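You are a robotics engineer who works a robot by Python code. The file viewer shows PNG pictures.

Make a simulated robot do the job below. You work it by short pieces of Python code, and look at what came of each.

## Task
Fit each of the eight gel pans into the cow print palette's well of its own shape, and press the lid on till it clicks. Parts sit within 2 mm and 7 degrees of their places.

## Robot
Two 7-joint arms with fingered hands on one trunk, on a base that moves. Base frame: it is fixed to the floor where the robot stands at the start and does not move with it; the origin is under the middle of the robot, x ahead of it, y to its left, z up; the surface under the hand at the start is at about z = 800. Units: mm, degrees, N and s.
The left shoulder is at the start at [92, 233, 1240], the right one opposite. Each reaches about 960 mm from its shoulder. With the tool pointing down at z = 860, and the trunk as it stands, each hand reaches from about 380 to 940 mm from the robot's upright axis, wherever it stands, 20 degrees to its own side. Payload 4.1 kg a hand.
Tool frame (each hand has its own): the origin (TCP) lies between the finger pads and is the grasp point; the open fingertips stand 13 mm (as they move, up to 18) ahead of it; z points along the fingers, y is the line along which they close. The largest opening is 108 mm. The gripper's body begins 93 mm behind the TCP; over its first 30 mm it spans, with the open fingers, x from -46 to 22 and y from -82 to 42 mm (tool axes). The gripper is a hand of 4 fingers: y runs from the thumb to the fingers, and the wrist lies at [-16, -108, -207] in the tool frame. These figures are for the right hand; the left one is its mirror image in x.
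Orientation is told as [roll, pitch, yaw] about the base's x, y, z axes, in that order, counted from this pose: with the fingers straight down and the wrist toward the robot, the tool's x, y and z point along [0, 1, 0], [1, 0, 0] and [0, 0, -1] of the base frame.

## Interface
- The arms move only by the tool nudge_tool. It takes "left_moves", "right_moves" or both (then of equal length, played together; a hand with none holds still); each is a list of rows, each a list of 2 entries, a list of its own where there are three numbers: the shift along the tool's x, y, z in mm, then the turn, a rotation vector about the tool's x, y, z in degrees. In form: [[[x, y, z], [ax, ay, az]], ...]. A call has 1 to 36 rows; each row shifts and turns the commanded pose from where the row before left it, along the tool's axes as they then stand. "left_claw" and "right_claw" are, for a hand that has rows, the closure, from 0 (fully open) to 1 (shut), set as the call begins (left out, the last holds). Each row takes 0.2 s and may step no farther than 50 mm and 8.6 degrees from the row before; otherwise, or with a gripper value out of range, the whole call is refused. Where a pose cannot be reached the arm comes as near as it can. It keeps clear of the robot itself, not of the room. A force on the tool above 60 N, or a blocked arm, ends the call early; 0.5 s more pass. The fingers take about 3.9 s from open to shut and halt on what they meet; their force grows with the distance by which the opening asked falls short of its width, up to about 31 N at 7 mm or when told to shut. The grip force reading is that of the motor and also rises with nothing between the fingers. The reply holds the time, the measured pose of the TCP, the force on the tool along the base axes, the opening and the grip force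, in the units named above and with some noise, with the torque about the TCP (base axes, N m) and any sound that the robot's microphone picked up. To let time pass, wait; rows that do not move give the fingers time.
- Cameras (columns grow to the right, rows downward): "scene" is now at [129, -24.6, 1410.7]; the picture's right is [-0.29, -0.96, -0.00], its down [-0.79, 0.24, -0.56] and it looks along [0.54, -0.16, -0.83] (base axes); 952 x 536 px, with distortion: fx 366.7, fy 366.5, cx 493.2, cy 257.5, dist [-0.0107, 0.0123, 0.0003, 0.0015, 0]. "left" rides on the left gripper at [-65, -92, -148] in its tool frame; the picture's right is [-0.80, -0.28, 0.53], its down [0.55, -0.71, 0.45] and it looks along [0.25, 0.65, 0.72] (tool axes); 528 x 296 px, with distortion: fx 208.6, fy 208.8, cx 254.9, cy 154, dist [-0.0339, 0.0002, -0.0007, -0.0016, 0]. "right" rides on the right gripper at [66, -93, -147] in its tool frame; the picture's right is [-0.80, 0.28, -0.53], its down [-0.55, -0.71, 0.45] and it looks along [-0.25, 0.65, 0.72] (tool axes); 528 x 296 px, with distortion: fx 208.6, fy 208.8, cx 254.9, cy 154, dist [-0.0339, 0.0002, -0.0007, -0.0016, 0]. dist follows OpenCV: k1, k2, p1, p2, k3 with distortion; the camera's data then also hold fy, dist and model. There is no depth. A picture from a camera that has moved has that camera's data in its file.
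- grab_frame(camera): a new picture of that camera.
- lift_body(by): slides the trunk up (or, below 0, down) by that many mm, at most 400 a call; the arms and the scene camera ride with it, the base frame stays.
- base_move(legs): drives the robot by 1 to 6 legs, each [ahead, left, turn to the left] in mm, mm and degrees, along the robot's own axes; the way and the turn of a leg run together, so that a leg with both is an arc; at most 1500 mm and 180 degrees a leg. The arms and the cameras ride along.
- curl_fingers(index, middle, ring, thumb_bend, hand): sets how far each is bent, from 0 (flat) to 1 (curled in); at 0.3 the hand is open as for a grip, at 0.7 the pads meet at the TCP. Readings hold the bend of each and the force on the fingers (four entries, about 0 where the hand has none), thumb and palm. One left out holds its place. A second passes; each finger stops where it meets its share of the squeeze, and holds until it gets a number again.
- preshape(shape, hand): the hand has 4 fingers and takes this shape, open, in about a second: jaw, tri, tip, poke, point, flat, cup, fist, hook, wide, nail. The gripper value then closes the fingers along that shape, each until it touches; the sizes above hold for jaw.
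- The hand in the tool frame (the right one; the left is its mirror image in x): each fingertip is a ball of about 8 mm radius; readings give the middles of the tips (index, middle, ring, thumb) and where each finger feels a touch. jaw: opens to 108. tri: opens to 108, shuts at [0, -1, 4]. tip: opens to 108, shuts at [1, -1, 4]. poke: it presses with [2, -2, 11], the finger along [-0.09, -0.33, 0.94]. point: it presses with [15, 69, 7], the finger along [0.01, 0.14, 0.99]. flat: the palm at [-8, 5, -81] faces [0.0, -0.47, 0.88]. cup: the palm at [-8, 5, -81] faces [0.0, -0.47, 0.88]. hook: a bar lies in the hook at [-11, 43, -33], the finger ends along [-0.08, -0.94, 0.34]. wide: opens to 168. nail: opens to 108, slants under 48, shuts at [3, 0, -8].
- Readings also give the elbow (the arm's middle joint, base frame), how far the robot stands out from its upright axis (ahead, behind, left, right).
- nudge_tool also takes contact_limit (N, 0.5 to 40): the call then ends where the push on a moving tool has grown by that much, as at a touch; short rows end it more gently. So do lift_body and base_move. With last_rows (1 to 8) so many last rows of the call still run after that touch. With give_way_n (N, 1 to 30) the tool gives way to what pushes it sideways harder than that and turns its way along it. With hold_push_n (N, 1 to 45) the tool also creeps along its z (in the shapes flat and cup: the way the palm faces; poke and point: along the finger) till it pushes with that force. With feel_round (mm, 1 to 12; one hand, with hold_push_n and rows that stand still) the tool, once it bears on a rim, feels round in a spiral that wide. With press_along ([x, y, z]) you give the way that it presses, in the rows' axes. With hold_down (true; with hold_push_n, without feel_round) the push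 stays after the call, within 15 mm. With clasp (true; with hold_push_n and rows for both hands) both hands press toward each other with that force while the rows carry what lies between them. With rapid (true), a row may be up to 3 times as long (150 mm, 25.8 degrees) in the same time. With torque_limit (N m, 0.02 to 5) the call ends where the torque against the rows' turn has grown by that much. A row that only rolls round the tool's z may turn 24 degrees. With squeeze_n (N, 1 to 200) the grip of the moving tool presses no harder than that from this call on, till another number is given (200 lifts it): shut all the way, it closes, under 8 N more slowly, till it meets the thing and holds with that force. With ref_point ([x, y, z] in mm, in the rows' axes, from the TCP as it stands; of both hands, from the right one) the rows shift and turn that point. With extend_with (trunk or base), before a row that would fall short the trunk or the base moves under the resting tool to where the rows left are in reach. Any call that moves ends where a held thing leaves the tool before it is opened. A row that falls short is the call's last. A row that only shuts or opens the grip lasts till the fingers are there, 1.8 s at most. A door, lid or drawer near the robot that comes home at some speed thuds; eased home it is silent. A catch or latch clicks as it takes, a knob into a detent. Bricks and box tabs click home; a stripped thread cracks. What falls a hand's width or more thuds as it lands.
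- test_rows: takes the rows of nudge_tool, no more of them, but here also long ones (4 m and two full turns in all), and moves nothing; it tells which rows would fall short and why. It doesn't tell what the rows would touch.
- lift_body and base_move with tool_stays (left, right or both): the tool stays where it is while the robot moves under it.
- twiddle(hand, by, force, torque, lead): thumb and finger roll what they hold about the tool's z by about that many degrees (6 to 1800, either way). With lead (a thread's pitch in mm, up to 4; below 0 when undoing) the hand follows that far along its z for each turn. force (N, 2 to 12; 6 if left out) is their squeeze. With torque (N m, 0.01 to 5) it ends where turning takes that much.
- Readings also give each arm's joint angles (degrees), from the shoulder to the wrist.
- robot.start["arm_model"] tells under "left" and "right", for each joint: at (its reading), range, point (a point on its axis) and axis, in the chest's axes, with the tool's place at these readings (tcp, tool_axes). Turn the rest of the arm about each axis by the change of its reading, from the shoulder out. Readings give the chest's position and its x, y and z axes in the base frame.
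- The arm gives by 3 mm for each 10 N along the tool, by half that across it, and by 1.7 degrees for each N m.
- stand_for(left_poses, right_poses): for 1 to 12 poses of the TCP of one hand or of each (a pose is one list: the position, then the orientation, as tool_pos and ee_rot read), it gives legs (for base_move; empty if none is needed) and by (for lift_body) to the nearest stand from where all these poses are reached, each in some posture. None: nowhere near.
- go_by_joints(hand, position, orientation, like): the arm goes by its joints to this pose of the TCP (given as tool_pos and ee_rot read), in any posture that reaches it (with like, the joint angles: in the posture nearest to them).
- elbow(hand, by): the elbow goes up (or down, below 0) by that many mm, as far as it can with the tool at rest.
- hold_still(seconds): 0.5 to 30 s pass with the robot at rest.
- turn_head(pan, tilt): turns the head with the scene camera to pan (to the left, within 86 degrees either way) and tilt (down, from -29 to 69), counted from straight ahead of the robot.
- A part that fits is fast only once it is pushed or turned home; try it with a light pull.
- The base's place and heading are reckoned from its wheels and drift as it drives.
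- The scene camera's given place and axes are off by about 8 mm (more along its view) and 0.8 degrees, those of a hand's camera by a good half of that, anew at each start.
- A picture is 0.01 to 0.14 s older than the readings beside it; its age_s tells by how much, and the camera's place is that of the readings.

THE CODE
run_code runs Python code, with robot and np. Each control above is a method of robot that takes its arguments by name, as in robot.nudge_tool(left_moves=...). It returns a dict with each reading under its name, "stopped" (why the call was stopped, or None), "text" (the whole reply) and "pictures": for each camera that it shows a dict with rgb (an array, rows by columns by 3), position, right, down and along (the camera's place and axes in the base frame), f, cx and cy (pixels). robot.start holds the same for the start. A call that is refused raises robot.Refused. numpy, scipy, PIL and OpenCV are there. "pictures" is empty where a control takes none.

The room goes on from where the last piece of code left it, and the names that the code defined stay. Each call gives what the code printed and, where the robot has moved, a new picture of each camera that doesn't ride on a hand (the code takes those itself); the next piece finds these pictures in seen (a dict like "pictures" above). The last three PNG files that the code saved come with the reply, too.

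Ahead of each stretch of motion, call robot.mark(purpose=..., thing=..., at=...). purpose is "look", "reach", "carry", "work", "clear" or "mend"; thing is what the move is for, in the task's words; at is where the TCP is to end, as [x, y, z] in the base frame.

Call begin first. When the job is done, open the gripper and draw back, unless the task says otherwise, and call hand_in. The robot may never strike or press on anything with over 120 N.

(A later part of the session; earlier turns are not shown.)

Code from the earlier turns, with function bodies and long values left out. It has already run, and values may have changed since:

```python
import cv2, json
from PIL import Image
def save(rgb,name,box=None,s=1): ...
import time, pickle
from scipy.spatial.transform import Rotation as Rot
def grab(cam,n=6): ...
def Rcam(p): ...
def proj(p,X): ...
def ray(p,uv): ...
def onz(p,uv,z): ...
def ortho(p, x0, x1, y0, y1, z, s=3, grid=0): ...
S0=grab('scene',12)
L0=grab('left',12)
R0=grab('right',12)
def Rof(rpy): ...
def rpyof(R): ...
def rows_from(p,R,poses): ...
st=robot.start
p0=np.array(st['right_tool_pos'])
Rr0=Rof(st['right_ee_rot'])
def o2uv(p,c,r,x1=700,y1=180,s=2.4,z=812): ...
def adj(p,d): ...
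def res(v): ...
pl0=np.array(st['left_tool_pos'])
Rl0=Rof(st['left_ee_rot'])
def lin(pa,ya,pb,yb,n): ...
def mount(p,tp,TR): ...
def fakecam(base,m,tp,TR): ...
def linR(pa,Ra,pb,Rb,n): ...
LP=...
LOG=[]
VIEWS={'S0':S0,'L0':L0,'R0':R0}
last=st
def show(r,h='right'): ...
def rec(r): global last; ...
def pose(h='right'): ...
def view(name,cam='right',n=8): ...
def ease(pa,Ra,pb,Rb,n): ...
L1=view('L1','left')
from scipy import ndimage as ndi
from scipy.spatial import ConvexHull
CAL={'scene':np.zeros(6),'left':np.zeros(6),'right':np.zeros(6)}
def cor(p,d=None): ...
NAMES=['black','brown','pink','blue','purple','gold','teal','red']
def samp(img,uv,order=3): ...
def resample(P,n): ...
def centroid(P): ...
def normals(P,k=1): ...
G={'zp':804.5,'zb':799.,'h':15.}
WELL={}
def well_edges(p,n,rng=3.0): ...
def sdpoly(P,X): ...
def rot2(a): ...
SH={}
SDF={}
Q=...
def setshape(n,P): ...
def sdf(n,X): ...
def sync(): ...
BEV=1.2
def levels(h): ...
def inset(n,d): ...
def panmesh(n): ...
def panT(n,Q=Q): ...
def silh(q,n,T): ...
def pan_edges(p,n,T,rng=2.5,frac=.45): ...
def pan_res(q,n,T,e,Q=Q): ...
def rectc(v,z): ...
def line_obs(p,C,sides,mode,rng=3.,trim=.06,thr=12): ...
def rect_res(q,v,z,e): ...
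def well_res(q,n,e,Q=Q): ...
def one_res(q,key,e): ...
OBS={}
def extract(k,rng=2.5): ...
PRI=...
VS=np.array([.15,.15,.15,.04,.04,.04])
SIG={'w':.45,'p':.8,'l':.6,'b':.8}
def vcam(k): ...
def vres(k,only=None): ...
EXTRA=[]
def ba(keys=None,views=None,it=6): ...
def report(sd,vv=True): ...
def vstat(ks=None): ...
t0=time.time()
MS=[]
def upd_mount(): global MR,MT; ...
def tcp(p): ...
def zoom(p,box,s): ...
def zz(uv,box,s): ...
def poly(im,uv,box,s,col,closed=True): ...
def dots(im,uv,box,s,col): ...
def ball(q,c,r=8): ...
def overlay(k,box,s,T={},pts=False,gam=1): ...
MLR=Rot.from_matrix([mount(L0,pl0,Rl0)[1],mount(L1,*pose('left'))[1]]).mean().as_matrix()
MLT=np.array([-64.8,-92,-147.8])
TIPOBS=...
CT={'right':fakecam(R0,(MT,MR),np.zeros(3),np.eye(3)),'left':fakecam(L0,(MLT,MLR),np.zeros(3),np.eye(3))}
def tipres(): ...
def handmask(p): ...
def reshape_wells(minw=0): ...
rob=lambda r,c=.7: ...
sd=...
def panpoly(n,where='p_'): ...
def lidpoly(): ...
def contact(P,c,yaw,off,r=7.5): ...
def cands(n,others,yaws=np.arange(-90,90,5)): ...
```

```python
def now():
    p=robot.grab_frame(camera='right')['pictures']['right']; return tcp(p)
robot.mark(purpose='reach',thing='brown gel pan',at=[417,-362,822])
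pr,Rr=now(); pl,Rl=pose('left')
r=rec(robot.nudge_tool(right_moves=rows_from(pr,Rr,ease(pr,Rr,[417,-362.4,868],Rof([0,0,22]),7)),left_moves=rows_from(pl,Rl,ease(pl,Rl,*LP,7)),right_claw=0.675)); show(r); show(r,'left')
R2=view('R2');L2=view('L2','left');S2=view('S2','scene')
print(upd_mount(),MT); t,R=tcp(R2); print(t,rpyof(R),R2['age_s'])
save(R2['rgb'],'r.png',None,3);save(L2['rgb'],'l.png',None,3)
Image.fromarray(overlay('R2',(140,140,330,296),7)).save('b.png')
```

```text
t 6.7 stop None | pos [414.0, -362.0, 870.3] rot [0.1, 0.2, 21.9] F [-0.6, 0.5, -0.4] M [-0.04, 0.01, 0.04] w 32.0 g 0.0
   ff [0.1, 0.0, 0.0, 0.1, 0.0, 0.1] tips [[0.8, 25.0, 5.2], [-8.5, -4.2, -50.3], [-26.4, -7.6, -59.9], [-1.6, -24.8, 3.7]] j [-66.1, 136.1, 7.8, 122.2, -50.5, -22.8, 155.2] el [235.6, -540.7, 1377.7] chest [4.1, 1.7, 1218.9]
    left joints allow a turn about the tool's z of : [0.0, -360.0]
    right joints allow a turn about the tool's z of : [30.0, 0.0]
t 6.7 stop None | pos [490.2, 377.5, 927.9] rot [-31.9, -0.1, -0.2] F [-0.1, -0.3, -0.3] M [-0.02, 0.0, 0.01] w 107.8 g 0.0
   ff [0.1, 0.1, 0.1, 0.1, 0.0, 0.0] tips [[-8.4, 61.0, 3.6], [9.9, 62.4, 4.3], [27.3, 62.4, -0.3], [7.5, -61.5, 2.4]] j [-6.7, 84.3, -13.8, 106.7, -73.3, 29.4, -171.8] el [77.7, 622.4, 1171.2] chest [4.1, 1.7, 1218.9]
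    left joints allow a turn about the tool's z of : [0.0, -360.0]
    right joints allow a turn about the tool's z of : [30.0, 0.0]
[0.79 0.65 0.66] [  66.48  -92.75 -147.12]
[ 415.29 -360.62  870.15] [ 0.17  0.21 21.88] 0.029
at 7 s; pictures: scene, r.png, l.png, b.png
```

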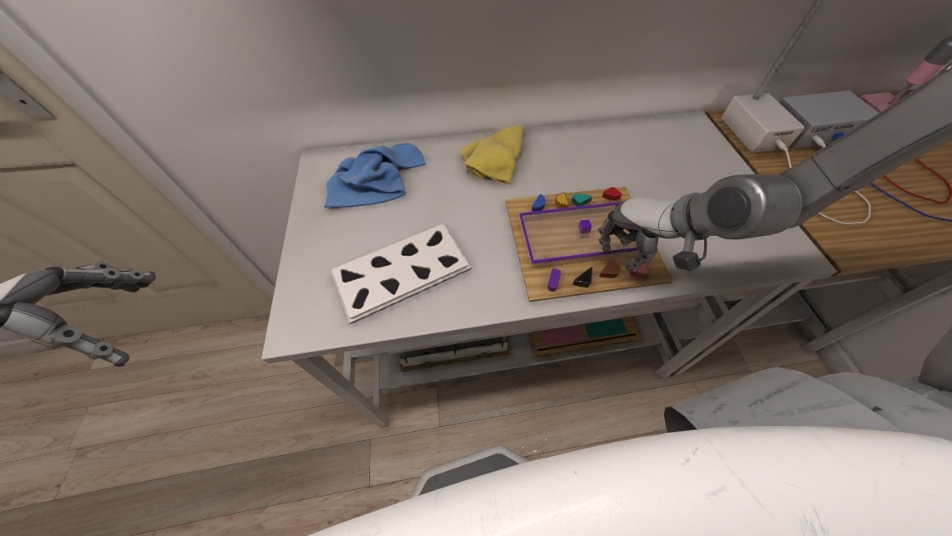

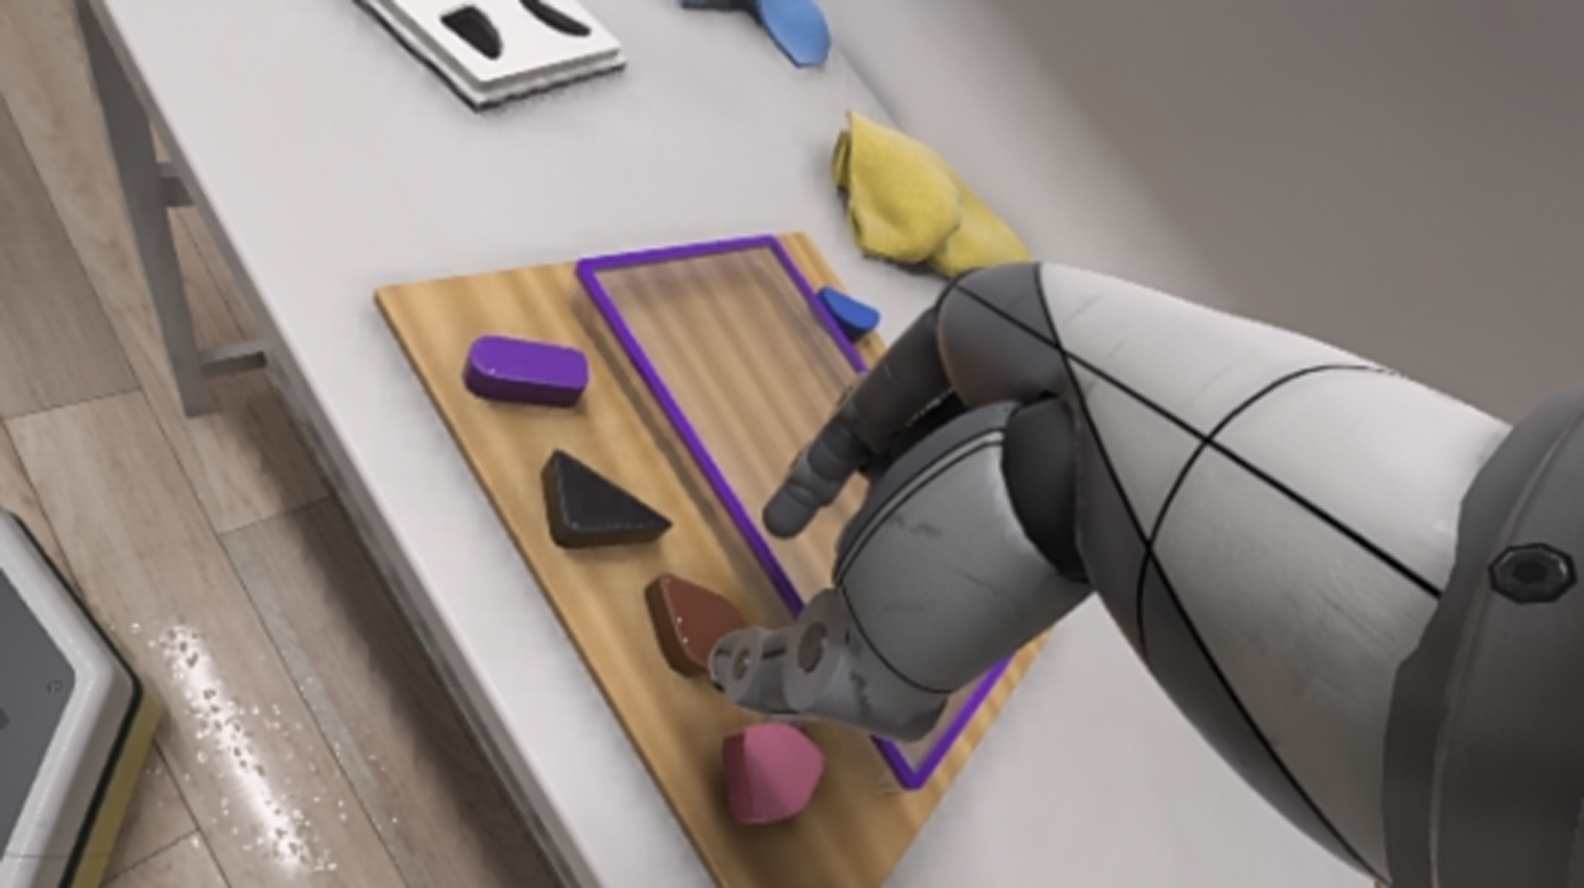

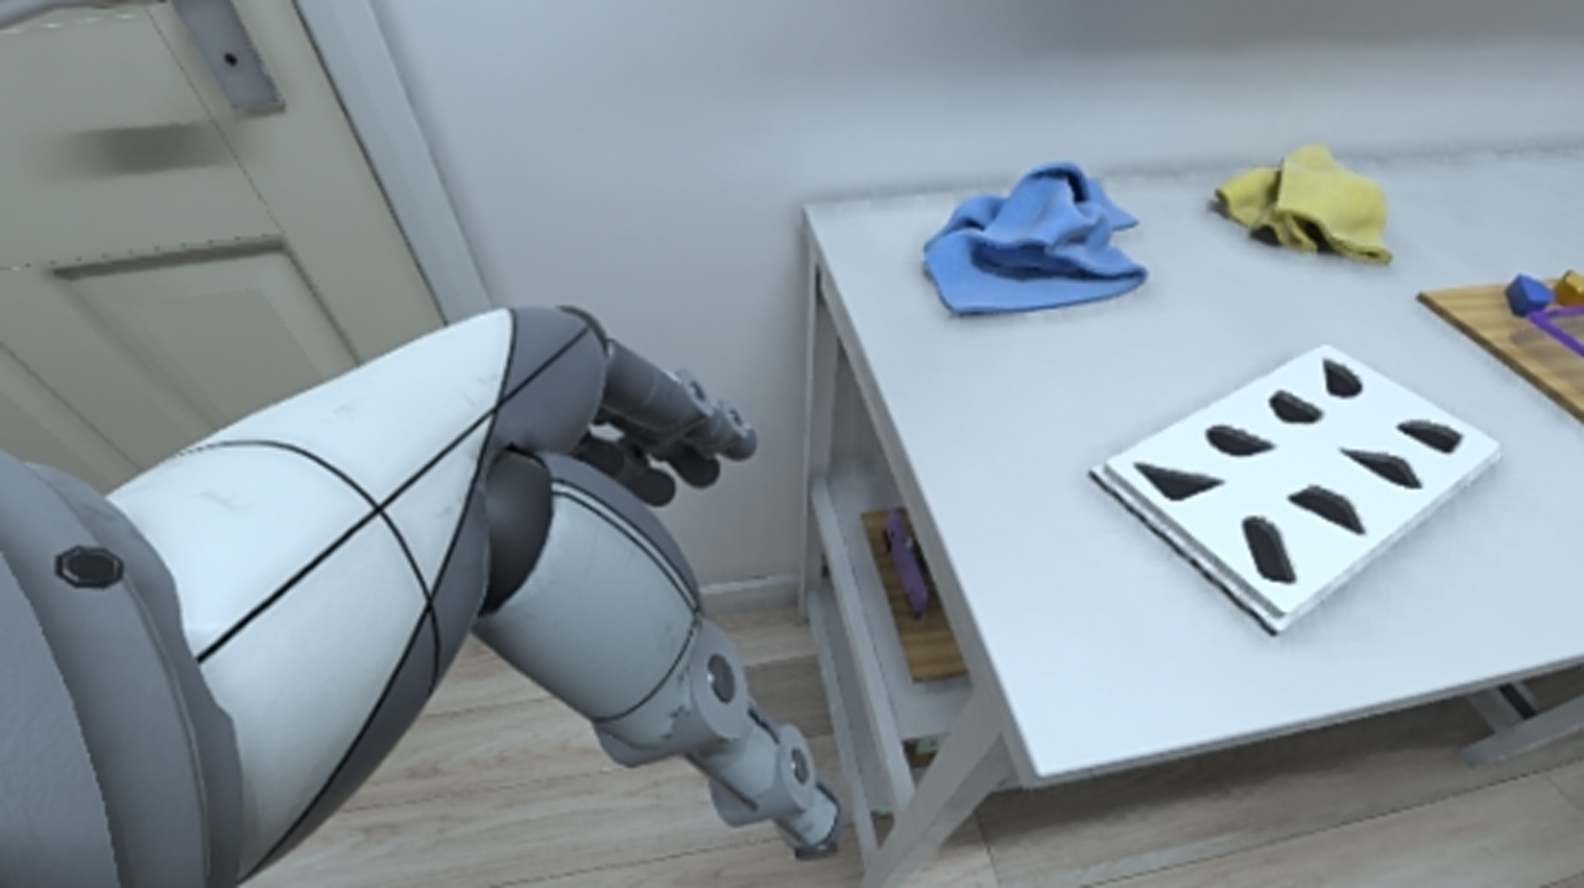

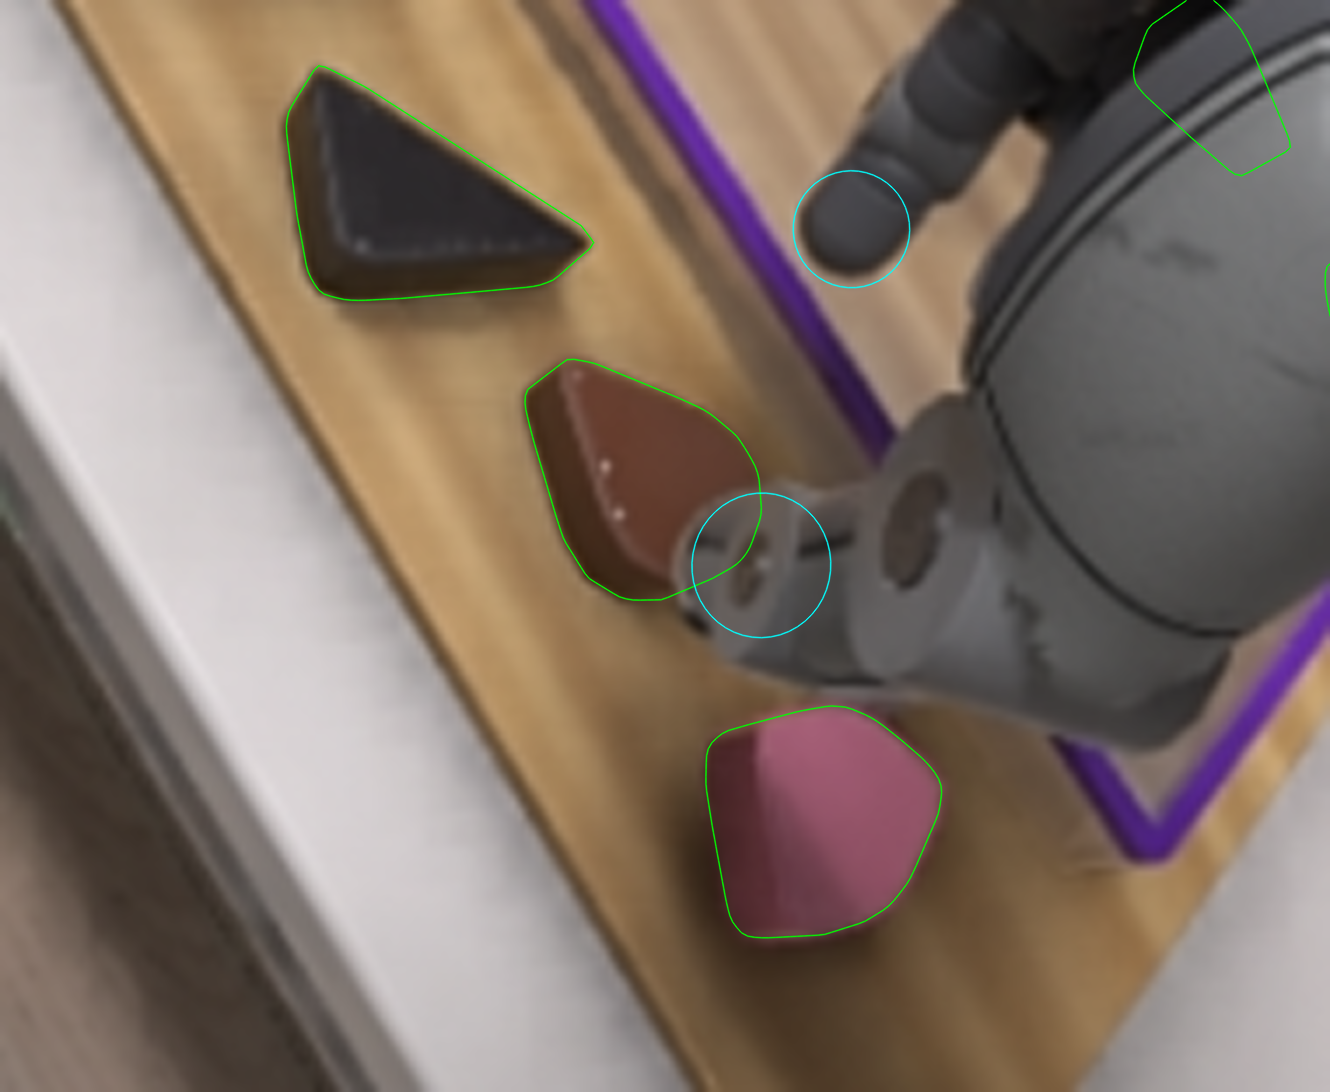

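```python
for p in (R2,L2,S2): handmask(p)
S2['occ'][170:330,596:]=1
TIPOBS.append(('right',[0.8,25,5.2],[140+853/7-.5,140+222/7-.5],.5))
for _ in range(2):
    for k in VIEWS: extract(k,2.2)
    sd=ba(it=5); reshape_wells()
report(sd); print(tipres())
AM=st['arm_model']['right']
def fk(j,am=AM):
    R=np.eye(3); t=np.zeros(3); pts=[];axs=[]
    for i in range(7):
        p=np.array(am['point'][i]); a=np.array(am['axis'][i]); a=a/np.linalg.norm(a); pts.append(R@p+t); axs.append(R@a)
        M=Rot.from_rotvec(a*np.radians(j[i]-am['at'][i])).as_matrix(); t=R@(p-M@p)+t; R=R@M
    return R@am['tcp']+t,R@np.array(am['tool_axes']).T,np.array(pts),np.array(axs)
def fkb(r):
    t,R,pts,_=fk(r['right_joint angles']); C=np.array(r['chest axes']).T; return C@t+r['chest position'],rpyof(C@R)
print(fkb(last),fkb(LOG[1]))
pr,Rr=now()
def tst(poses):
    pr,Rr=now(); r=robot.test_rows(right_moves=rows_from(pr,Rr,poses)); return r.get('right hand would fall short')
Y=lambda a:Rof([0,0,a])
print(tst([([417,-362,822],Y(22)),([417,-362,870],Y(22))]+lin([417,-362,870],22,[570,53,860],170,20)+[([570,53,825],Y(170))]))
```

```text
scene [4.77 7.68 8.85 0.59 1.1  0.17] ± [0.89 0.61 0.88 0.05 0.06 0.05]
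left [ 1.94 -3.49 -6.24 -0.35  0.13 -0.17] ± [0.52 0.47 0.92 0.06 0.07 0.05]
right [-1.52  3.7   0.93 -0.09 -0.02 -0.08] ± [0.32 0.34 0.83 0.06 0.05 0.04]
zp [813.2] ± [0.58]
zb [808.11] ± [0.65]
h [16.48] ± [0.18]
cl [0.64] ± [0.06]
sc [1.] ± [0.]
eb_scene [0.16] ± [0.03]
eb_left [0.15] ± [0.03]
eb_right [0.25] ± [0.03]
w_black [552.38 110.48   0.19] ± [0.68 0.41 0.3 ]
w_brown [567.16  52.59   0.59] ± [0.66 0.39 0.42]
w_pink [578.85  -6.3    0.44] ± [0.65 0.37 0.62]
w_blue [590.93 -61.31   0.04] ± [0.64 0.35 0.37]
w_purple [497.6   96.57  -0.03] ± [0.67 0.4  0.3 ]
w_gold [509.23  40.59   0.16] ± [0.66 0.38 0.35]
w_teal [521.63 -19.11   0.14] ± [0.64 0.36 0.28]
w_red [532.1  -73.06   0.74] ± [0.63 0.34 0.34]
p_black [ 414.89 -307.42   55.69] ± [0.61 0.3  0.27]
p_brown [ 416.21 -362.44 -147.87] ± [0.62 0.31 0.52]
p_pink [ 403.52 -415.16 -146.36] ± [0.63 0.31 0.85]
p_blue [ 617.38 -296.16   -2.91] ± [0.68 0.32 0.51]
p_purple [ 429.24 -251.7   174.27] ± [0.62 0.31 0.41]
p_gold [ 610.45 -345.76  137.06] ± [0.69 0.33 0.89]
p_teal [ 601.64 -388.29 -137.09] ± [0.69 0.36 0.91]
p_red [ 597.1 -462.2  174.2] ± [0.69 0.39 1.24]
lid [ 513.06 -349.68   -8.64  120.    236.07  829.68] ± [0.63 0.29 0.06 0.13 0.24 0.64]
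board [ 511.19 -352.45   -8.72  254.56  279.06] ± [0.65 0.31 0.08 0.28 0.33]
v_S0 [-0.   -0.02 -0.04 -0.    0.    0.  ] ± [0.14 0.14 0.13 0.02 0.02 0.03]
v_L0 [ 0.01  0.2  -0.24 -0.1   0.07  0.01] ± [0.14 0.14 0.14 0.03 0.03 0.03]
v_R0 [ 0.2   0.04 -0.11 -0.01  0.05 -0.01] ± [0.14 0.14 0.14 0.03 0.03 0.03]
v_R1 [-0.3  -0.03 -0.06  0.02 -0.1  -0.04] ± [0.13 0.13 0.12 0.03 0.03 0.03]
v_L1 [ 0.2  -0.15  0.09  0.05  0.04 -0.02] ± [0.13 0.13 0.14 0.03 0.03 0.03]
v_S1 [ 0.01 -0.    0.01  0.    0.01  0.  ] ± [0.14 0.14 0.13 0.02 0.02 0.03]
v_R2 [ 0.07 -0.06  0.18  0.    0.05  0.04] ± [0.14 0.13 0.13 0.03 0.03 0.03]
v_L2 [-0.17 -0.1   0.14  0.06 -0.1   0.01] ± [0.14 0.14 0.15 0.03 0.03 0.03]
v_S2 [-0.    0.03  0.03  0.   -0.   -0.  ] ± [0.15 0.14 0.14 0.03 0.03 0.03]
[ 1.01  0.42  0.45  0.46  0.45 -0.59 -0.3   0.93 -1.2  -0.12 -0.05  0.99 -0.94  0.96]
(array([ 413.83, -358.46,  871.76]), array([-0.16, -0.19, 21.94])) (array([ 463.12, -397.15, 1001.86]), array([-0.54, -0.15, 12.05]))
row 1, 5, 6, 7, 8, 9, 10, 11, 12, 13, 14, 15, 16, 17, 18, 19, 20, 21, 22, 23 (row 1: joint 1, 2, 7 at its end (1 is at the shoulder); short by 35.0 mm and 0.0 degrees; another posture of the arm reaches the last pose; with extend_with the robot looks for a place from which the rows are in reach)
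at 7 s; pictures: scene
```

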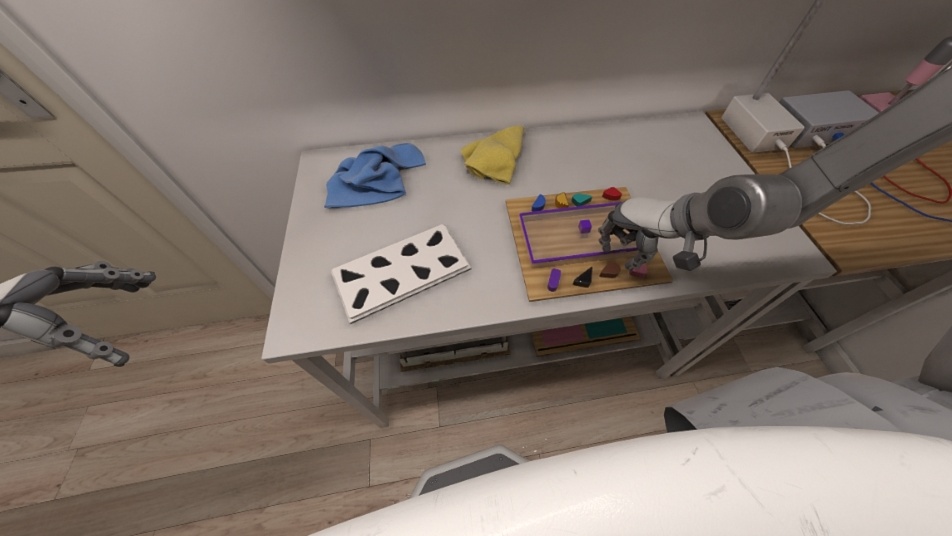

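```python
LIM=np.array(AM['range']); CH=np.array([3.5,-0.5,1220.]); 
def ikerr(j,p,R,dz=0):
    t,M,pts,axs=fk(j); e=np.r_[(np.asarray(p)-CH-[0,0,dz]-t)/300,Rot.from_matrix(R@M.T).as_rotvec()]
    J=np.vstack([np.cross(axs,t-pts).T/300,axs.T]); return e,J,pts
def ik(j,p,R,dz=0,it=30):
    j=np.array(j,float)
    for _ in range(it):
        e,J,_=ikerr(j,p,R,dz)
        if np.abs(e).max()<1e-4: break
        d=np.degrees(J.T@np.linalg.solve(J@J.T+1e-4*np.eye(6),e)); j+=d*min(1,10/np.abs(d).max())
    return j
def selfm(j,p,R,dz=0,n=150,step=6):
    j=ik(j,p,R,dz); out=[]; prev=None
    for i in range(n):
        e,J,pts=ikerr(j,p,R,dz); v=np.linalg.svd(J)[2][-1]
        if prev is None: v=v*np.sign(v[0])
        elif v@prev<0: v=-v
        out.append(np.r_[j,pts[3]+CH+[0,0,dz],np.minimum(j-LIM[:,0],LIM[:,1]-j).min()]); prev=v; j=ik(j+v*step,p,R,dz)
    return np.array(out)
np.set_printoptions(precision=0)
jn=last['right_joint angles']
print(selfm(jn,*now(),n=60)[::3])
print(selfm(st['right_joint angles'],p0,Rr0,n=50)[::4])
```

```text
[[ -67.  136.    9.  121.  -51.  -22.  156.  237. -538. 1376.   -1.]
 [ -64.  143.    3.  121.  -58.  -26.  169.  267. -508. 1393.    2.]
 [ -62.  152.   -3.  120.  -62.  -33.  180.  303. -465. 1406.   -8.]
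 [ -63.  163.   -9.  120.  -64.  -42.  189.  341. -411. 1409.  -17.]
 [ -64.  174.  -16.  120.  -64.  -52.  198.  375. -352. 1399.  -27.]
 [ -67.  184.  -22.  120.  -62.  -62.  205.  401. -292. 1376.  -37.]
 [ -71.  194.  -29.  120.  -59.  -72.  212.  418. -237. 1340.  -47.]
 [ -76.  204.  -36.  120.  -55.  -81.  219.  425. -188. 1297.  -57.]
 [ -82.  212.  -45.  121.  -51.  -90.  227.  422. -148. 1248.  -65.]
 [ -89.  219.  -54.  121.  -45.  -98.  234.  412. -118. 1197.  -72.]
 [ -96.  225.  -63.  122.  -39. -104.  242.  395.  -98. 1149.  -78.]
 [-105.  230.  -73.  123.  -33. -109.  250.  375.  -87. 1104.  -83.]
 [-114.  232.  -83.  124.  -26. -113.  259.  351.  -82. 1063.  -87.]
 [-123.  234.  -94.  125.  -19. -116.  267.  326.  -84. 1026.  -95.]
 [-132.  235. -104.  126.  -12. -118.  276.  298.  -91.  993. -104.]
 [-142.  234. -114.  128.   -5. -119.  285.  268. -103.  963. -113.]
 [-151.  232. -123.  130.    3. -119.  294.  236. -121.  936. -122.]
 [-159.  229. -133.  131.   11. -118.  303.  201. -145.  912. -131.]
 [-168.  224. -141.  133.   18. -115.  313.  164. -177.  894. -141.]
 [-175.  218. -149.  135.   25. -111.  322.  125. -218.  883. -150.]]
[[  -7.  146.  -30.  127.   41.    1.   93.  120. -464. 1527.    1.]
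 [  -6.  146.  -28.  129.   59.   -2.   77.  119. -464. 1527.    1.]
 [  -4.  143.  -25.  131.   75.   -8.   62.  110. -479. 1517.    4.]
 [   6.  132.  -24.  131.   81.  -22.   53.   84. -528. 1473.   13.]
 [  21.  123.  -32.  132.   80.  -34.   49.   70. -566. 1421.   12.]
 [  39.  119.  -46.  133.   79.  -41.   48.   66. -583. 1392.   11.]
 [  56.  117.  -62.  134.   78.  -44.   47.   65. -590. 1375.   10.]
 [  73.  116.  -78.  134.   77.  -46.   47.   64. -595. 1363.   10.]
 [  91.  116.  -95.  134.   76.  -48.   46.   64. -598. 1353.   10.]
 [ 108.  116. -111.  134.   74.  -51.   45.   64. -601. 1342.   10.]
 [ 125.  117. -127.  133.   73.  -53.   45.   64. -604. 1329.   11.]
 [ 143.  119. -143.  133.   72.  -57.   43.   65. -607. 1309.    4.]
 [ 160.  125. -156.  132.   71.  -64.   41.   69. -610. 1270.   -9.]]
at 7 s; pictures: none, as the robot has not moved
```

```python
a=selfm(jn,*now(),n=60,step=-6); print(a[::2])
for p,y in (([417,-362,824],22),([567,53,830],170),([429,-252,824],140),([497,97,830],-34),([597,-462,824],150)):
    print(p,y)
    best=None; rng=np.random.default_rng(0); seen_=[]
    for _ in range(150):
        j=ik(rng.uniform(LIM[:,0],LIM[:,1]),p,Y(y),it=60); j=(j+180)%360-180; e,_,pts=ikerr(j,p,Y(y)); m=np.minimum(j-LIM[:,0],LIM[:,1]-j).min()
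        if np.abs(e).max()<1e-3 and m>0: seen_.append(np.r_[j,pts[3]+CH,m])
    s=np.array(seen_)
    for sg in(1,-1):
        b=s[s[:,5]*sg>0]
        if len(b): b=b[np.argsort(b[:,9])]; print(b[np.unique(np.linspace(0,len(b)-1,5).astype(int))])
```

```text
[[ -67.  136.    9.  121.  -51.  -22.  156.  237. -538. 1376.   -1.]
 [ -70.  133.   13.  122.  -45.  -20.  147.  221. -552. 1365.   -4.]
 [ -74.  130.   17.  123.  -39.  -20.  139.  207. -563. 1355.   -8.]
 [ -78.  128.   22.  124.  -34.  -19.  131.  195. -571. 1345.  -12.]
 [ -82.  126.   27.  124.  -28.  -20.  123.  184. -578. 1336.  -16.]
 [ -88.  124.   33.  125.  -23.  -20.  117.  174. -584. 1328.  -22.]
 [ -94.  123.   40.  126.  -18.  -20.  110.  166. -588. 1320.  -28.]
 [-101.  121.   47.  126.  -14.  -21.  105.  159. -592. 1313.  -35.]
 [-108.  121.   55.  127.  -11.  -22.  100.  152. -595. 1307.  -42.]
 [-115.  120.   63.  127.   -8.  -22.   96.  146. -597. 1301.  -49.]
 [-123.  120.   70.  128.   -5.  -23.   92.  140. -599. 1295.  -57.]
 [-131.  120.   78.  128.   -3.  -24.   88.  135. -601. 1289.  -65.]
 [-138.  120.   87.  129.   -1.  -24.   84.  129. -603. 1283.  -72.]
 [-146.  120.   95.  129.    2.  -25.   81.  124. -604. 1277.  -80.]
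 [-154.  121.  103.  130.    4.  -26.   77.  118. -605. 1271.  -88.]
 [-161.  121.  111.  131.    7.  -27.   73.  112. -606. 1263.  -95.]
 [-168.  122.  119.  131.    9.  -28.   69.  105. -607. 1255. -102.]
 [-175.  124.  127.  132.   12.  -30.   65.   97. -608. 1245. -109.]
 [-182.  126.  134.  133.   16.  -32.   60.   88. -608. 1232. -116.]
 [-187.  128.  141.  134.   19.  -34.   54.   77. -607. 1217. -121.]
 [-192.  131.  148.  135.   24.  -37.   48.   64. -604. 1198. -126.]
 [-196.  136.  154.  136.   28.  -41.   41.   51. -599. 1174. -130.]
 [-198.  141.  160.  137.   32.  -45.   35.   36. -590. 1146. -132.]
 [-200.  146.  165.  138.   35.  -50.   28.   23. -577. 1115. -134.]
 [-200.  153.  170.  138.   38.  -56.   21.   11. -558. 1081. -134.]
 [-200.  160.  174.  138.   40.  -62.   15.    3. -535. 1046. -134.]
 [-199.  167.  178.  138.   41.  -68.    9.   -1. -506. 1011. -133.]
 [-198.  174.  182.  138.   41.  -74.    3.   -0. -473.  978. -132.]
 [-196.  181.  186.  138.   41.  -81.   -2.    6. -437.  948. -130.]
 [-194.  188.  189.  138.   40.  -87.   -8.   17. -398.  924. -128.]]
[417, -362, 824] 22
[[   1.   -0.   46.  124. -146.  106.  127.   99. -260.  838.    9.]
 [  -8.   18.   30.  121. -134.   91.  146.   39. -372.  862.   23.]
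 [  -9.   76.  -14.  120. -121.   41. -167.   66. -609. 1122.    5.]
 [  37.   94.  -72.  124. -139.   25. -131.  161. -612. 1249.   20.]
 [  77.   91. -117.  128. -163.   25. -100.  219. -589. 1301.    1.]]
[[  -0.   -0.   24.  136.   27. -106.  -32.   96. -252.  838.    8.]
 [ -13.   31.    4.  137.   38.  -82.   -3.    9. -434.  896.    7.]
 [ -13.   73.  -25.  136.   30.  -46.   37.   43. -601. 1097.    8.]
 [  28.   94.  -83.  131.   -5.  -27.   84.  139. -617. 1232.   13.]
 [  81.   89. -144.  123.  -39.  -25.  128.  223. -588. 1300.    3.]]
[567, 53, 830] 170
[[  63.    2.  -39.   35. -111.  111.   48.  425. -166. 1059.    4.]
 [  69.    7.  -65.   35.  -84.  102.   49.  442. -178. 1091.   13.]
 [  75.    9.  -86.   36.  -62.   94.   47.  453. -181. 1122.   21.]
 [  83.   10. -111.   40.  -37.   86.   42.  463. -174. 1164.   29.]
 [  93.    6. -138.   46.   -8.   79.   33.  464. -145. 1212.    9.]]
[[  62.    5.  -48.   62.   86. -110. -105.  424. -183. 1052.    5.]
 [  74.   12.  -74.   62.  111.  -94. -108.  457. -199. 1127.   21.]
 [  82.   12.  -89.   60.  125.  -85. -113.  466. -185. 1172.   30.]
 [  87.   11.  -97.   58.  135.  -82. -117.  468. -169. 1196.   29.]
 [  97.    4. -121.   52.  161.  -77. -131.  456. -113. 1239.    3.]]
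[429, -252, 824] 140
[[  24.   44.  -25.   93.  -94.  109.   75.  244. -483.  978.    6.]
 [  30.   53.  -40.   93.  -85.   97.   75.  262. -515. 1030.   18.]
 [  54.   66.  -81.   95.  -63.   71.   68.  315. -536. 1157.   44.]
 [  70.   66. -105.   97.  -51.   60.   60.  344. -521. 1217.   42.]
 [  91.   59. -140.  101.  -25.   45.   40.  391. -464. 1298.    7.]]
[[  20.   41.  -20.  117.   91. -114.  -82.  227. -470.  956.    1.]
 [  34.   60.  -46.  117.  102.  -88.  -85.  268. -537. 1073.   27.]
 [  94.  -19.  137.   94.  -94.  -95.  160.  416.  -34. 1184.    4.]
 [  71.   68.  -95.  116.  120.  -58.  -96.  343. -523. 1230.   28.]
 [ 102.   49. -139.  109.  162.  -39. -130.  424. -393. 1345.    2.]]
[497, 97, 830] -34
[[  16.  -21.  -32.  104.  133.  109. -129.  184.  -78.  889.    2.]
 [  75.    8.  -82.   88. -136.  106.  -53.  452. -175. 1120.    9.]
 [  82.    8.  -90.   87. -127.   98.  -47.  460. -157. 1165.   17.]
 [ 100.    3. -110.   85. -107.   79.  -38.  450.  -96. 1260.   26.]
 [ 132.  -21. -146.   85.  -59.   35.  -44.  319.   63. 1350.    1.]]
[[  21.  -18.  -50.   88.  -35. -112.   78.  205.  -88.  892.    3.]
 [  24.  -15.  -52.   89.  -30. -114.   82.  222. -102.  893.    1.]
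 [  88.    8. -106.  107.   59.  -94.  158.  464. -154. 1194.   14.]
 [ 104.    3. -119.  108.   70.  -76.  166.  448.  -94. 1280.    6.]
 [ 113.   -2. -126.  108.   75.  -64.  170.  422.  -49. 1320.    2.]]
[597, -462, 824] 150
[[  53.   45.  -36.   26. -107.  115.   15.  378. -449. 1099.    0.]
 [  57.   49.  -64.   26.  -82.  108.   16.  383. -455. 1120.    7.]
 [  63.   51.  -90.   28.  -59.  102.   14.  388. -457. 1142.   13.]
 [  67.   51. -108.   30.  -44.   98.   12.  394. -456. 1159.   17.]
 [  82.   21.  135.   53.   62.   98.  -26.  464. -302. 1182.   12.]]
[[  50.   48.  -40.   55.   90. -115. -136.  362. -465. 1090.    0.]
 [  60.   54.  -69.   54.  111. -102. -139.  377. -474. 1148.   13.]
 [  64.   54.  -78.   54.  117.  -99. -141.  383. -471. 1163.   16.]
 [  75.   52. -105.   50.  136.  -91. -149.  408. -446. 1203.   23.]
 [  82.   45. -131.   45.  157.  -88. -158.  433. -406. 1221.    7.]]
at 7 s; pictures: none, as the robot has not moved
```

```python
pn,Rn=now()
g=selfm([-13,60,-15,136,33,-58,25],pn,Rn,n=32,step=6)
t0_=fk(jn)[0]
for row in g[::2]:
    T=[fk(np.array(jn)+(row[:7]-jn)*u) for u in np.linspace(0,1,21)]
    D=np.array([t[0]-t0_ for t in T]); A=[np.degrees(Rot.from_matrix(t[1]@T[0][1].T).magnitude()) for t in T]
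    print(row,'dev',D.min(0),D.max(0),round(max(A)))
for p,y in (([617,-296,870],43),([601,-388,870],10),([597,-462,870],-30),([403,-415,870],-30),([429,-252,870],-40)):
    print(p,y,tst(lin(pn,22,p,y,10)+[([p[0],p[1],824],Y(y))]))
```

```text
[ -16.   66.  -10.  141.   41.  -59.   27.   25. -585. 1061.    3.] dev [   0. -139.   -4.] [58.  0. 85.] 30
[ -15.   72.  -14.  141.   38.  -53.   33.   35. -601. 1098.    3.] dev [   0. -125.   -4.] [51.  0. 76.] 26
[ -14.   78.  -19.  141.   35.  -48.   39.   47. -611. 1133.    3.] dev [   0. -114.   -4.] [45.  0. 68.] 23
[ -11.   84.  -25.  140.   31.  -43.   45.   60. -618. 1164.    4.] dev [   0. -105.   -4.] [38.  0. 62.] 21
[  -8.   88.  -32.  140.   27.  -39.   52.   73. -621. 1190.    4.] dev [   0. -100.   -4.] [32.  0. 57.] 19
[  -3.   91.  -39.  139.   23.  -36.   57.   85. -622. 1210.    5.] dev [  0. -98.  -4.] [27.  0. 54.] 17
[   2.   94.  -46.  139.   18.  -34.   63.   96. -621. 1227.    5.] dev [  0. -98.  -4.] [22.  0. 53.] 17
[   8.   96.  -54.  138.   15.  -32.   67.  105. -620. 1240.    6.] dev [   0. -100.   -4.] [19.  0. 52.] 16
[  15.   97.  -62.  138.   11.  -30.   71.  112. -619. 1251.    6.] dev [   0. -103.   -4.] [16.  0. 52.] 16
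[  22.   98.  -70.  138.    8.  -29.   75.  119. -618. 1260.    6.] dev [   0. -108.   -4.] [14.  0. 53.] 17
[  29.   99.  -79.  137.    4.  -28.   79.  125. -616. 1267.    7.] dev [   0. -113.   -4.] [12.  0. 53.] 17
[  36.  100.  -87.  137.    1.  -27.   82.  131. -615. 1274.    7.] dev [  -1. -117.   -4.] [11.  0. 54.] 17
[  43.  100.  -96.  136.   -2.  -26.   85.  137. -613. 1280.    8.] dev [  -3. -122.   -4.] [ 9.  0. 55.] 18
[  51.  100. -104.  136.   -5.  -26.   88.  143. -611. 1287.    8.] dev [  -5. -128.   -4.] [ 8.  0. 56.] 18
[  58.  100. -112.  135.   -8.  -25.   92.  148. -609. 1293.    9.] dev [  -7. -133.   -4.] [ 8.  0. 57.] 19
[  65.   99. -120.  134.  -11.  -25.   95.  155. -607. 1299.   10.] dev [  -9. -137.   -4.] [ 7.  0. 57.] 19
[617, -296, 870] 43 row 3, 4, 5, 6, 7, 8, 9, 10, 11 (row 3: joint 1, 7 at its end (1 is at the shoulder); short by 20.0 mm and 2.0 degrees; another posture of the arm reaches the last pose; with extend_with the robot looks for a place from which the rows are in reach)
[601, -388, 870] 10 row 4, 5, 6, 7, 8, 9, 10, 11 (row 4: joint 1, 2, 7 at its end (1 is at the shoulder); short by 11.0 mm and 1.0 degrees; another posture of the arm reaches the last pose; with extend_with the robot looks for a place from which the rows are in reach)
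[597, -462, 870] -30 row 6, 7, 8, 9, 10, 11 (row 6: joint 1, 2 at its end (1 is at the shoulder); short by 19.0 mm and 5.0 degrees; another posture of the arm reaches the last pose; with extend_with the robot looks for a place from which the rows are in reach)
[403, -415, 870] -30 row 11 (row 11: joint 1, 2 at its end (1 is at the shoulder); short by 41.0 mm and 0.0 degrees; another posture of the arm reaches the last pose; with extend_with the robot looks for a place from which the rows are in reach)
[429, -252, 870] -40 row 3, 4, 5, 6, 7, 8, 9, 10, 11 (row 3: joint 1, 2 at its end (1 is at the shoulder); short by 7.0 mm and 3.0 degrees; another posture of the arm reaches the last pose; with extend_with the robot looks for a place from which the rows are in reach)
at 7 s; pictures: scene
```

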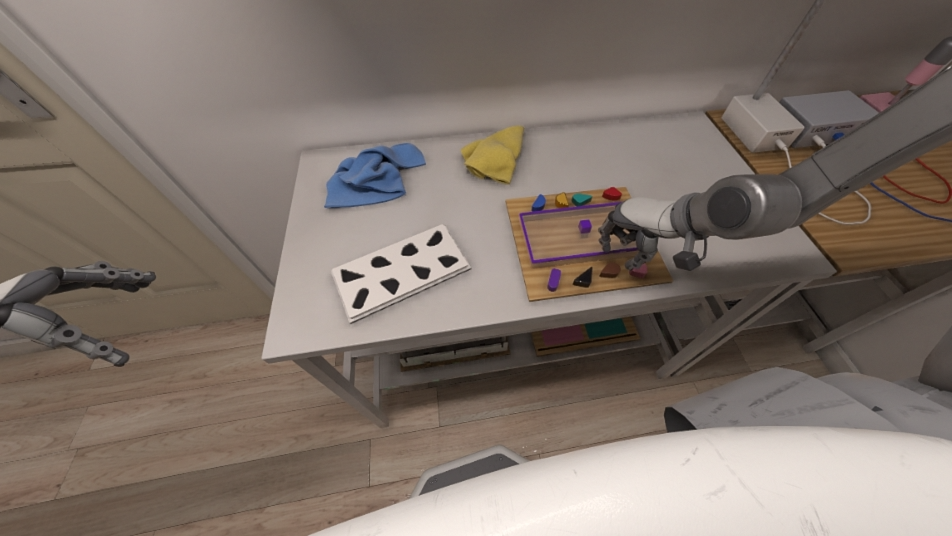

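```python
np.set_printoptions(precision=2)
robot.mark(purpose='mend',thing='arm posture for the brown gel pan',at=[416,-362,866])
r=rec(robot.go_by_joints(hand='right',position=[416.2,-362.4,866],orientation=[0,0,22],like=[8,96,-54,138,15,-32,67])); show(r)
R3=view('R3'); handmask(R3); print(upd_mount(),MT); t,R=tcp(R3); print(t,rpyof(R))
print(tst([([417,-362,824],Y(22)),([417,-362,870],Y(22))]+lin([417,-362,870],22,[570,53,860],170,20)+[([570,53,825],Y(170))]))
Image.fromarray(overlay('R3',(140,100,330,296),5)).save('b.png')
```

```text
t 9.6 stop None | pos [416.3, -362.8, 866.8] rot [-0.3, 0.0, 22.1] F [0.2, -0.3, 0.0] M [0.05, 0.01, 0.02] w 32.1 g 0.1
   ff [0.1, 0.0, 0.0, 0.1, 0.0, 0.0] tips [[0.8, 25.0, 5.2], [-8.5, -4.2, -50.3], [-26.4, -7.6, -59.9], [-1.6, -24.8, 3.7]] j [5.1, 95.3, -51.1, 138.2, 13.9, -32.2, 66.3] el [102.1, -623.1, 1232.6] chest [2.4, -0.5, 1219.7]
[0.71 0.62 0.63] [  66.41  -92.71 -147.11]
[ 416.64 -362.86  866.52] [-0.16  0.04 22.11]
None
at 10 s; pictures: scene, b.png
```

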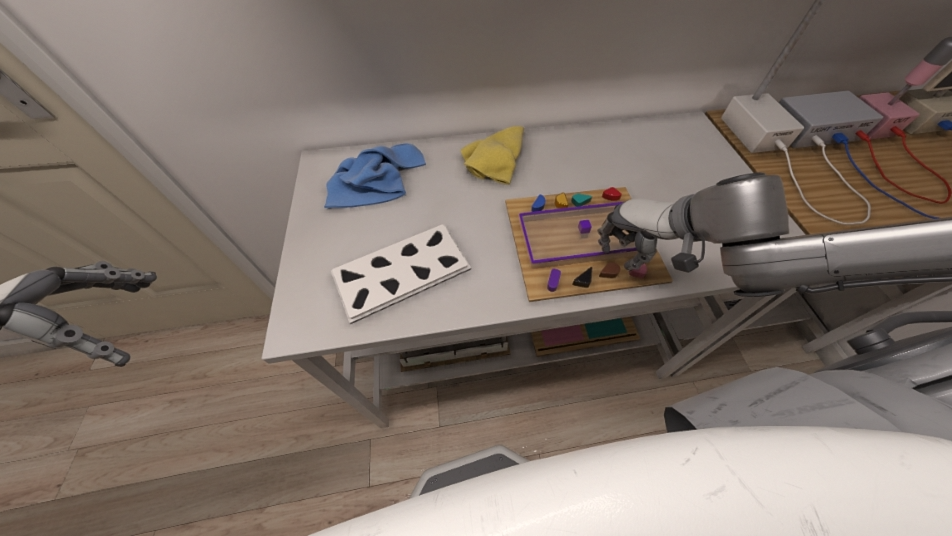

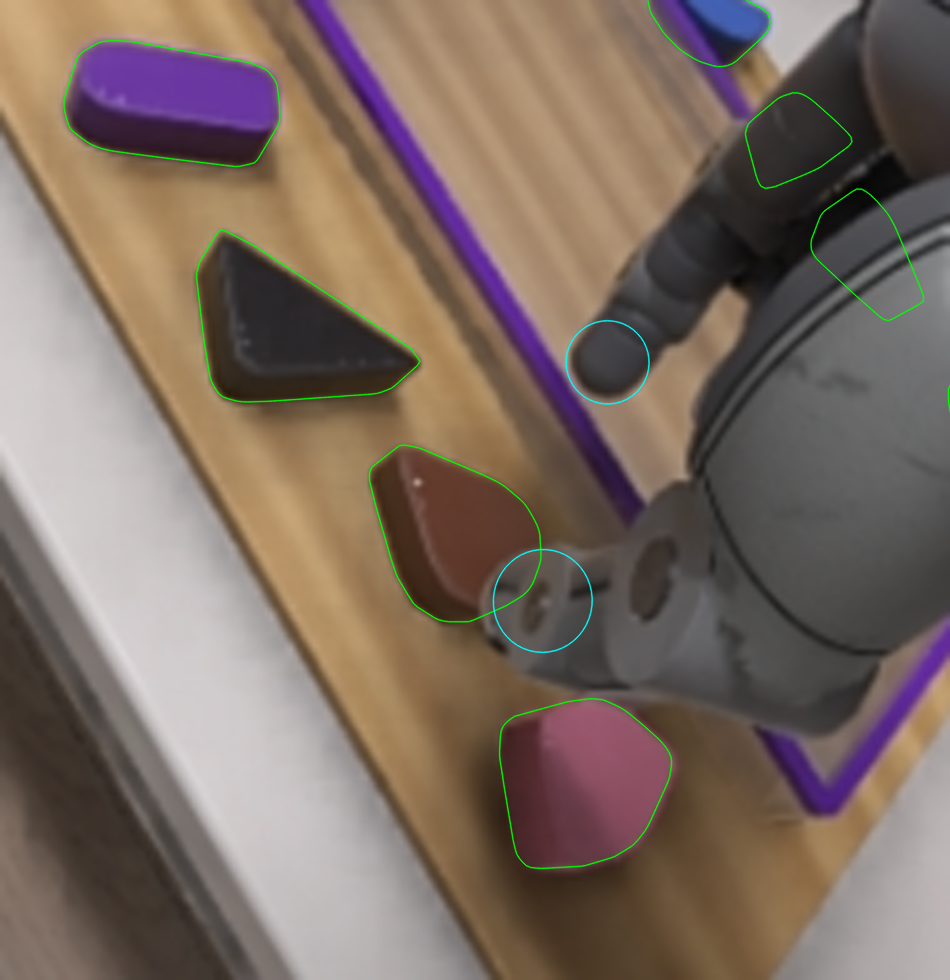

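```python
extract('R3',2.2); sd=ba(it=4); print(Q['v_R3'],Q['v_R2'],Q['p_brown'],G)
def ttcp(k):
    # TCP as the picture places it
    p=VIEWS[k]; q=vcam(k); c=cor(CT['right']); R=Rcam(q)@Rcam(c).T; return q['position']-R@c['position'],R
def setCT():
    CT['right']=fakecam(R0,(MT,MR),np.zeros(3),np.eye(3)); CT['right'].pop('_R',None)
setCT(); print(ttcp('R3')[0],rpyof(ttcp('R3')[1]))
def graspT(n,yaw,off=0,sh=0,hz=12.):
    P=panpoly(n); c=centroid(P)[0]; bi,bj,ai,aj,C=contact(P,c,yaw+2.7,off); m=c+rot2(yaw+2.7)@[(bi+bj)/2+sh,off]
    R=Y(yaw); print('width',round(bi-bj-15,1),'angles',round(ai,1),round(aj,1)); return np.r_[m,G['zb']+hz]-R@[-.4,.1,4.45],R
gp,gR=graspT('brown',24,0,-1); print(gp)
robot.mark(purpose='reach',thing='brown gel pan',at=gp.tolist())
pr,Rr=ttcp('R3')
r=rec(robot.nudge_tool(right_moves=rows_from(pr,Rr,[(gp+[0,0,22],gR),(gp+[0,0,8],gR),(gp,gR)]),contact_limit=4)); show(r)
R4=view('R4'); handmask(R4); t,R=tcp(R4); print(t,rpyof(R))
Image.fromarray(overlay('R4',(190,140,320,260),8,gam=.7)).save('b.png'); save(R4['rgb'],'r.png',None,3)
```

```text
[-0.14 -0.12  0.27 -0.02 -0.01 -0.02] [ 0.16  0.03 -0.    0.01  0.06  0.05] [ 416.68 -362.62 -147.92] {'zp': 813.1016712386447, 'zb': 807.8792848126569, 'h': 16.478397793177084}
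[ 416.76 -362.7   866.28] [-0.17  0.06 22.11]
width 26.1 angles -2.5 -2.8
[ 414.46 -363.38  824.33]
t 11.6 stop None | pos [411.3, -363.2, 825.5] rot [0.1, 0.1, 23.7] F [-0.3, 0.4, 0.2] M [0.0, 0.01, 0.03] w 32.1 g 0.0
   ff [0.1, 0.1, 0.1, 0.1, 0.1, 0.1] tips [[0.8, 25.0, 5.2], [-8.5, -4.2, -50.3], [-26.4, -7.6, -59.9], [-1.6, -24.8, 3.7]] j [4.4, 90.4, -54.4, 133.5, 9.4, -30.0, 65.1] el [97.5, -622.3, 1198.5] chest [2.5, 0.5, 1219.8]
    right joints allow a turn about the tool's z of : [110.0, -20.0]
[ 412.22 -363.21  825.22] [ 0.19  0.04 23.77]
at 12 s; pictures: scene, b.png, r.png
```

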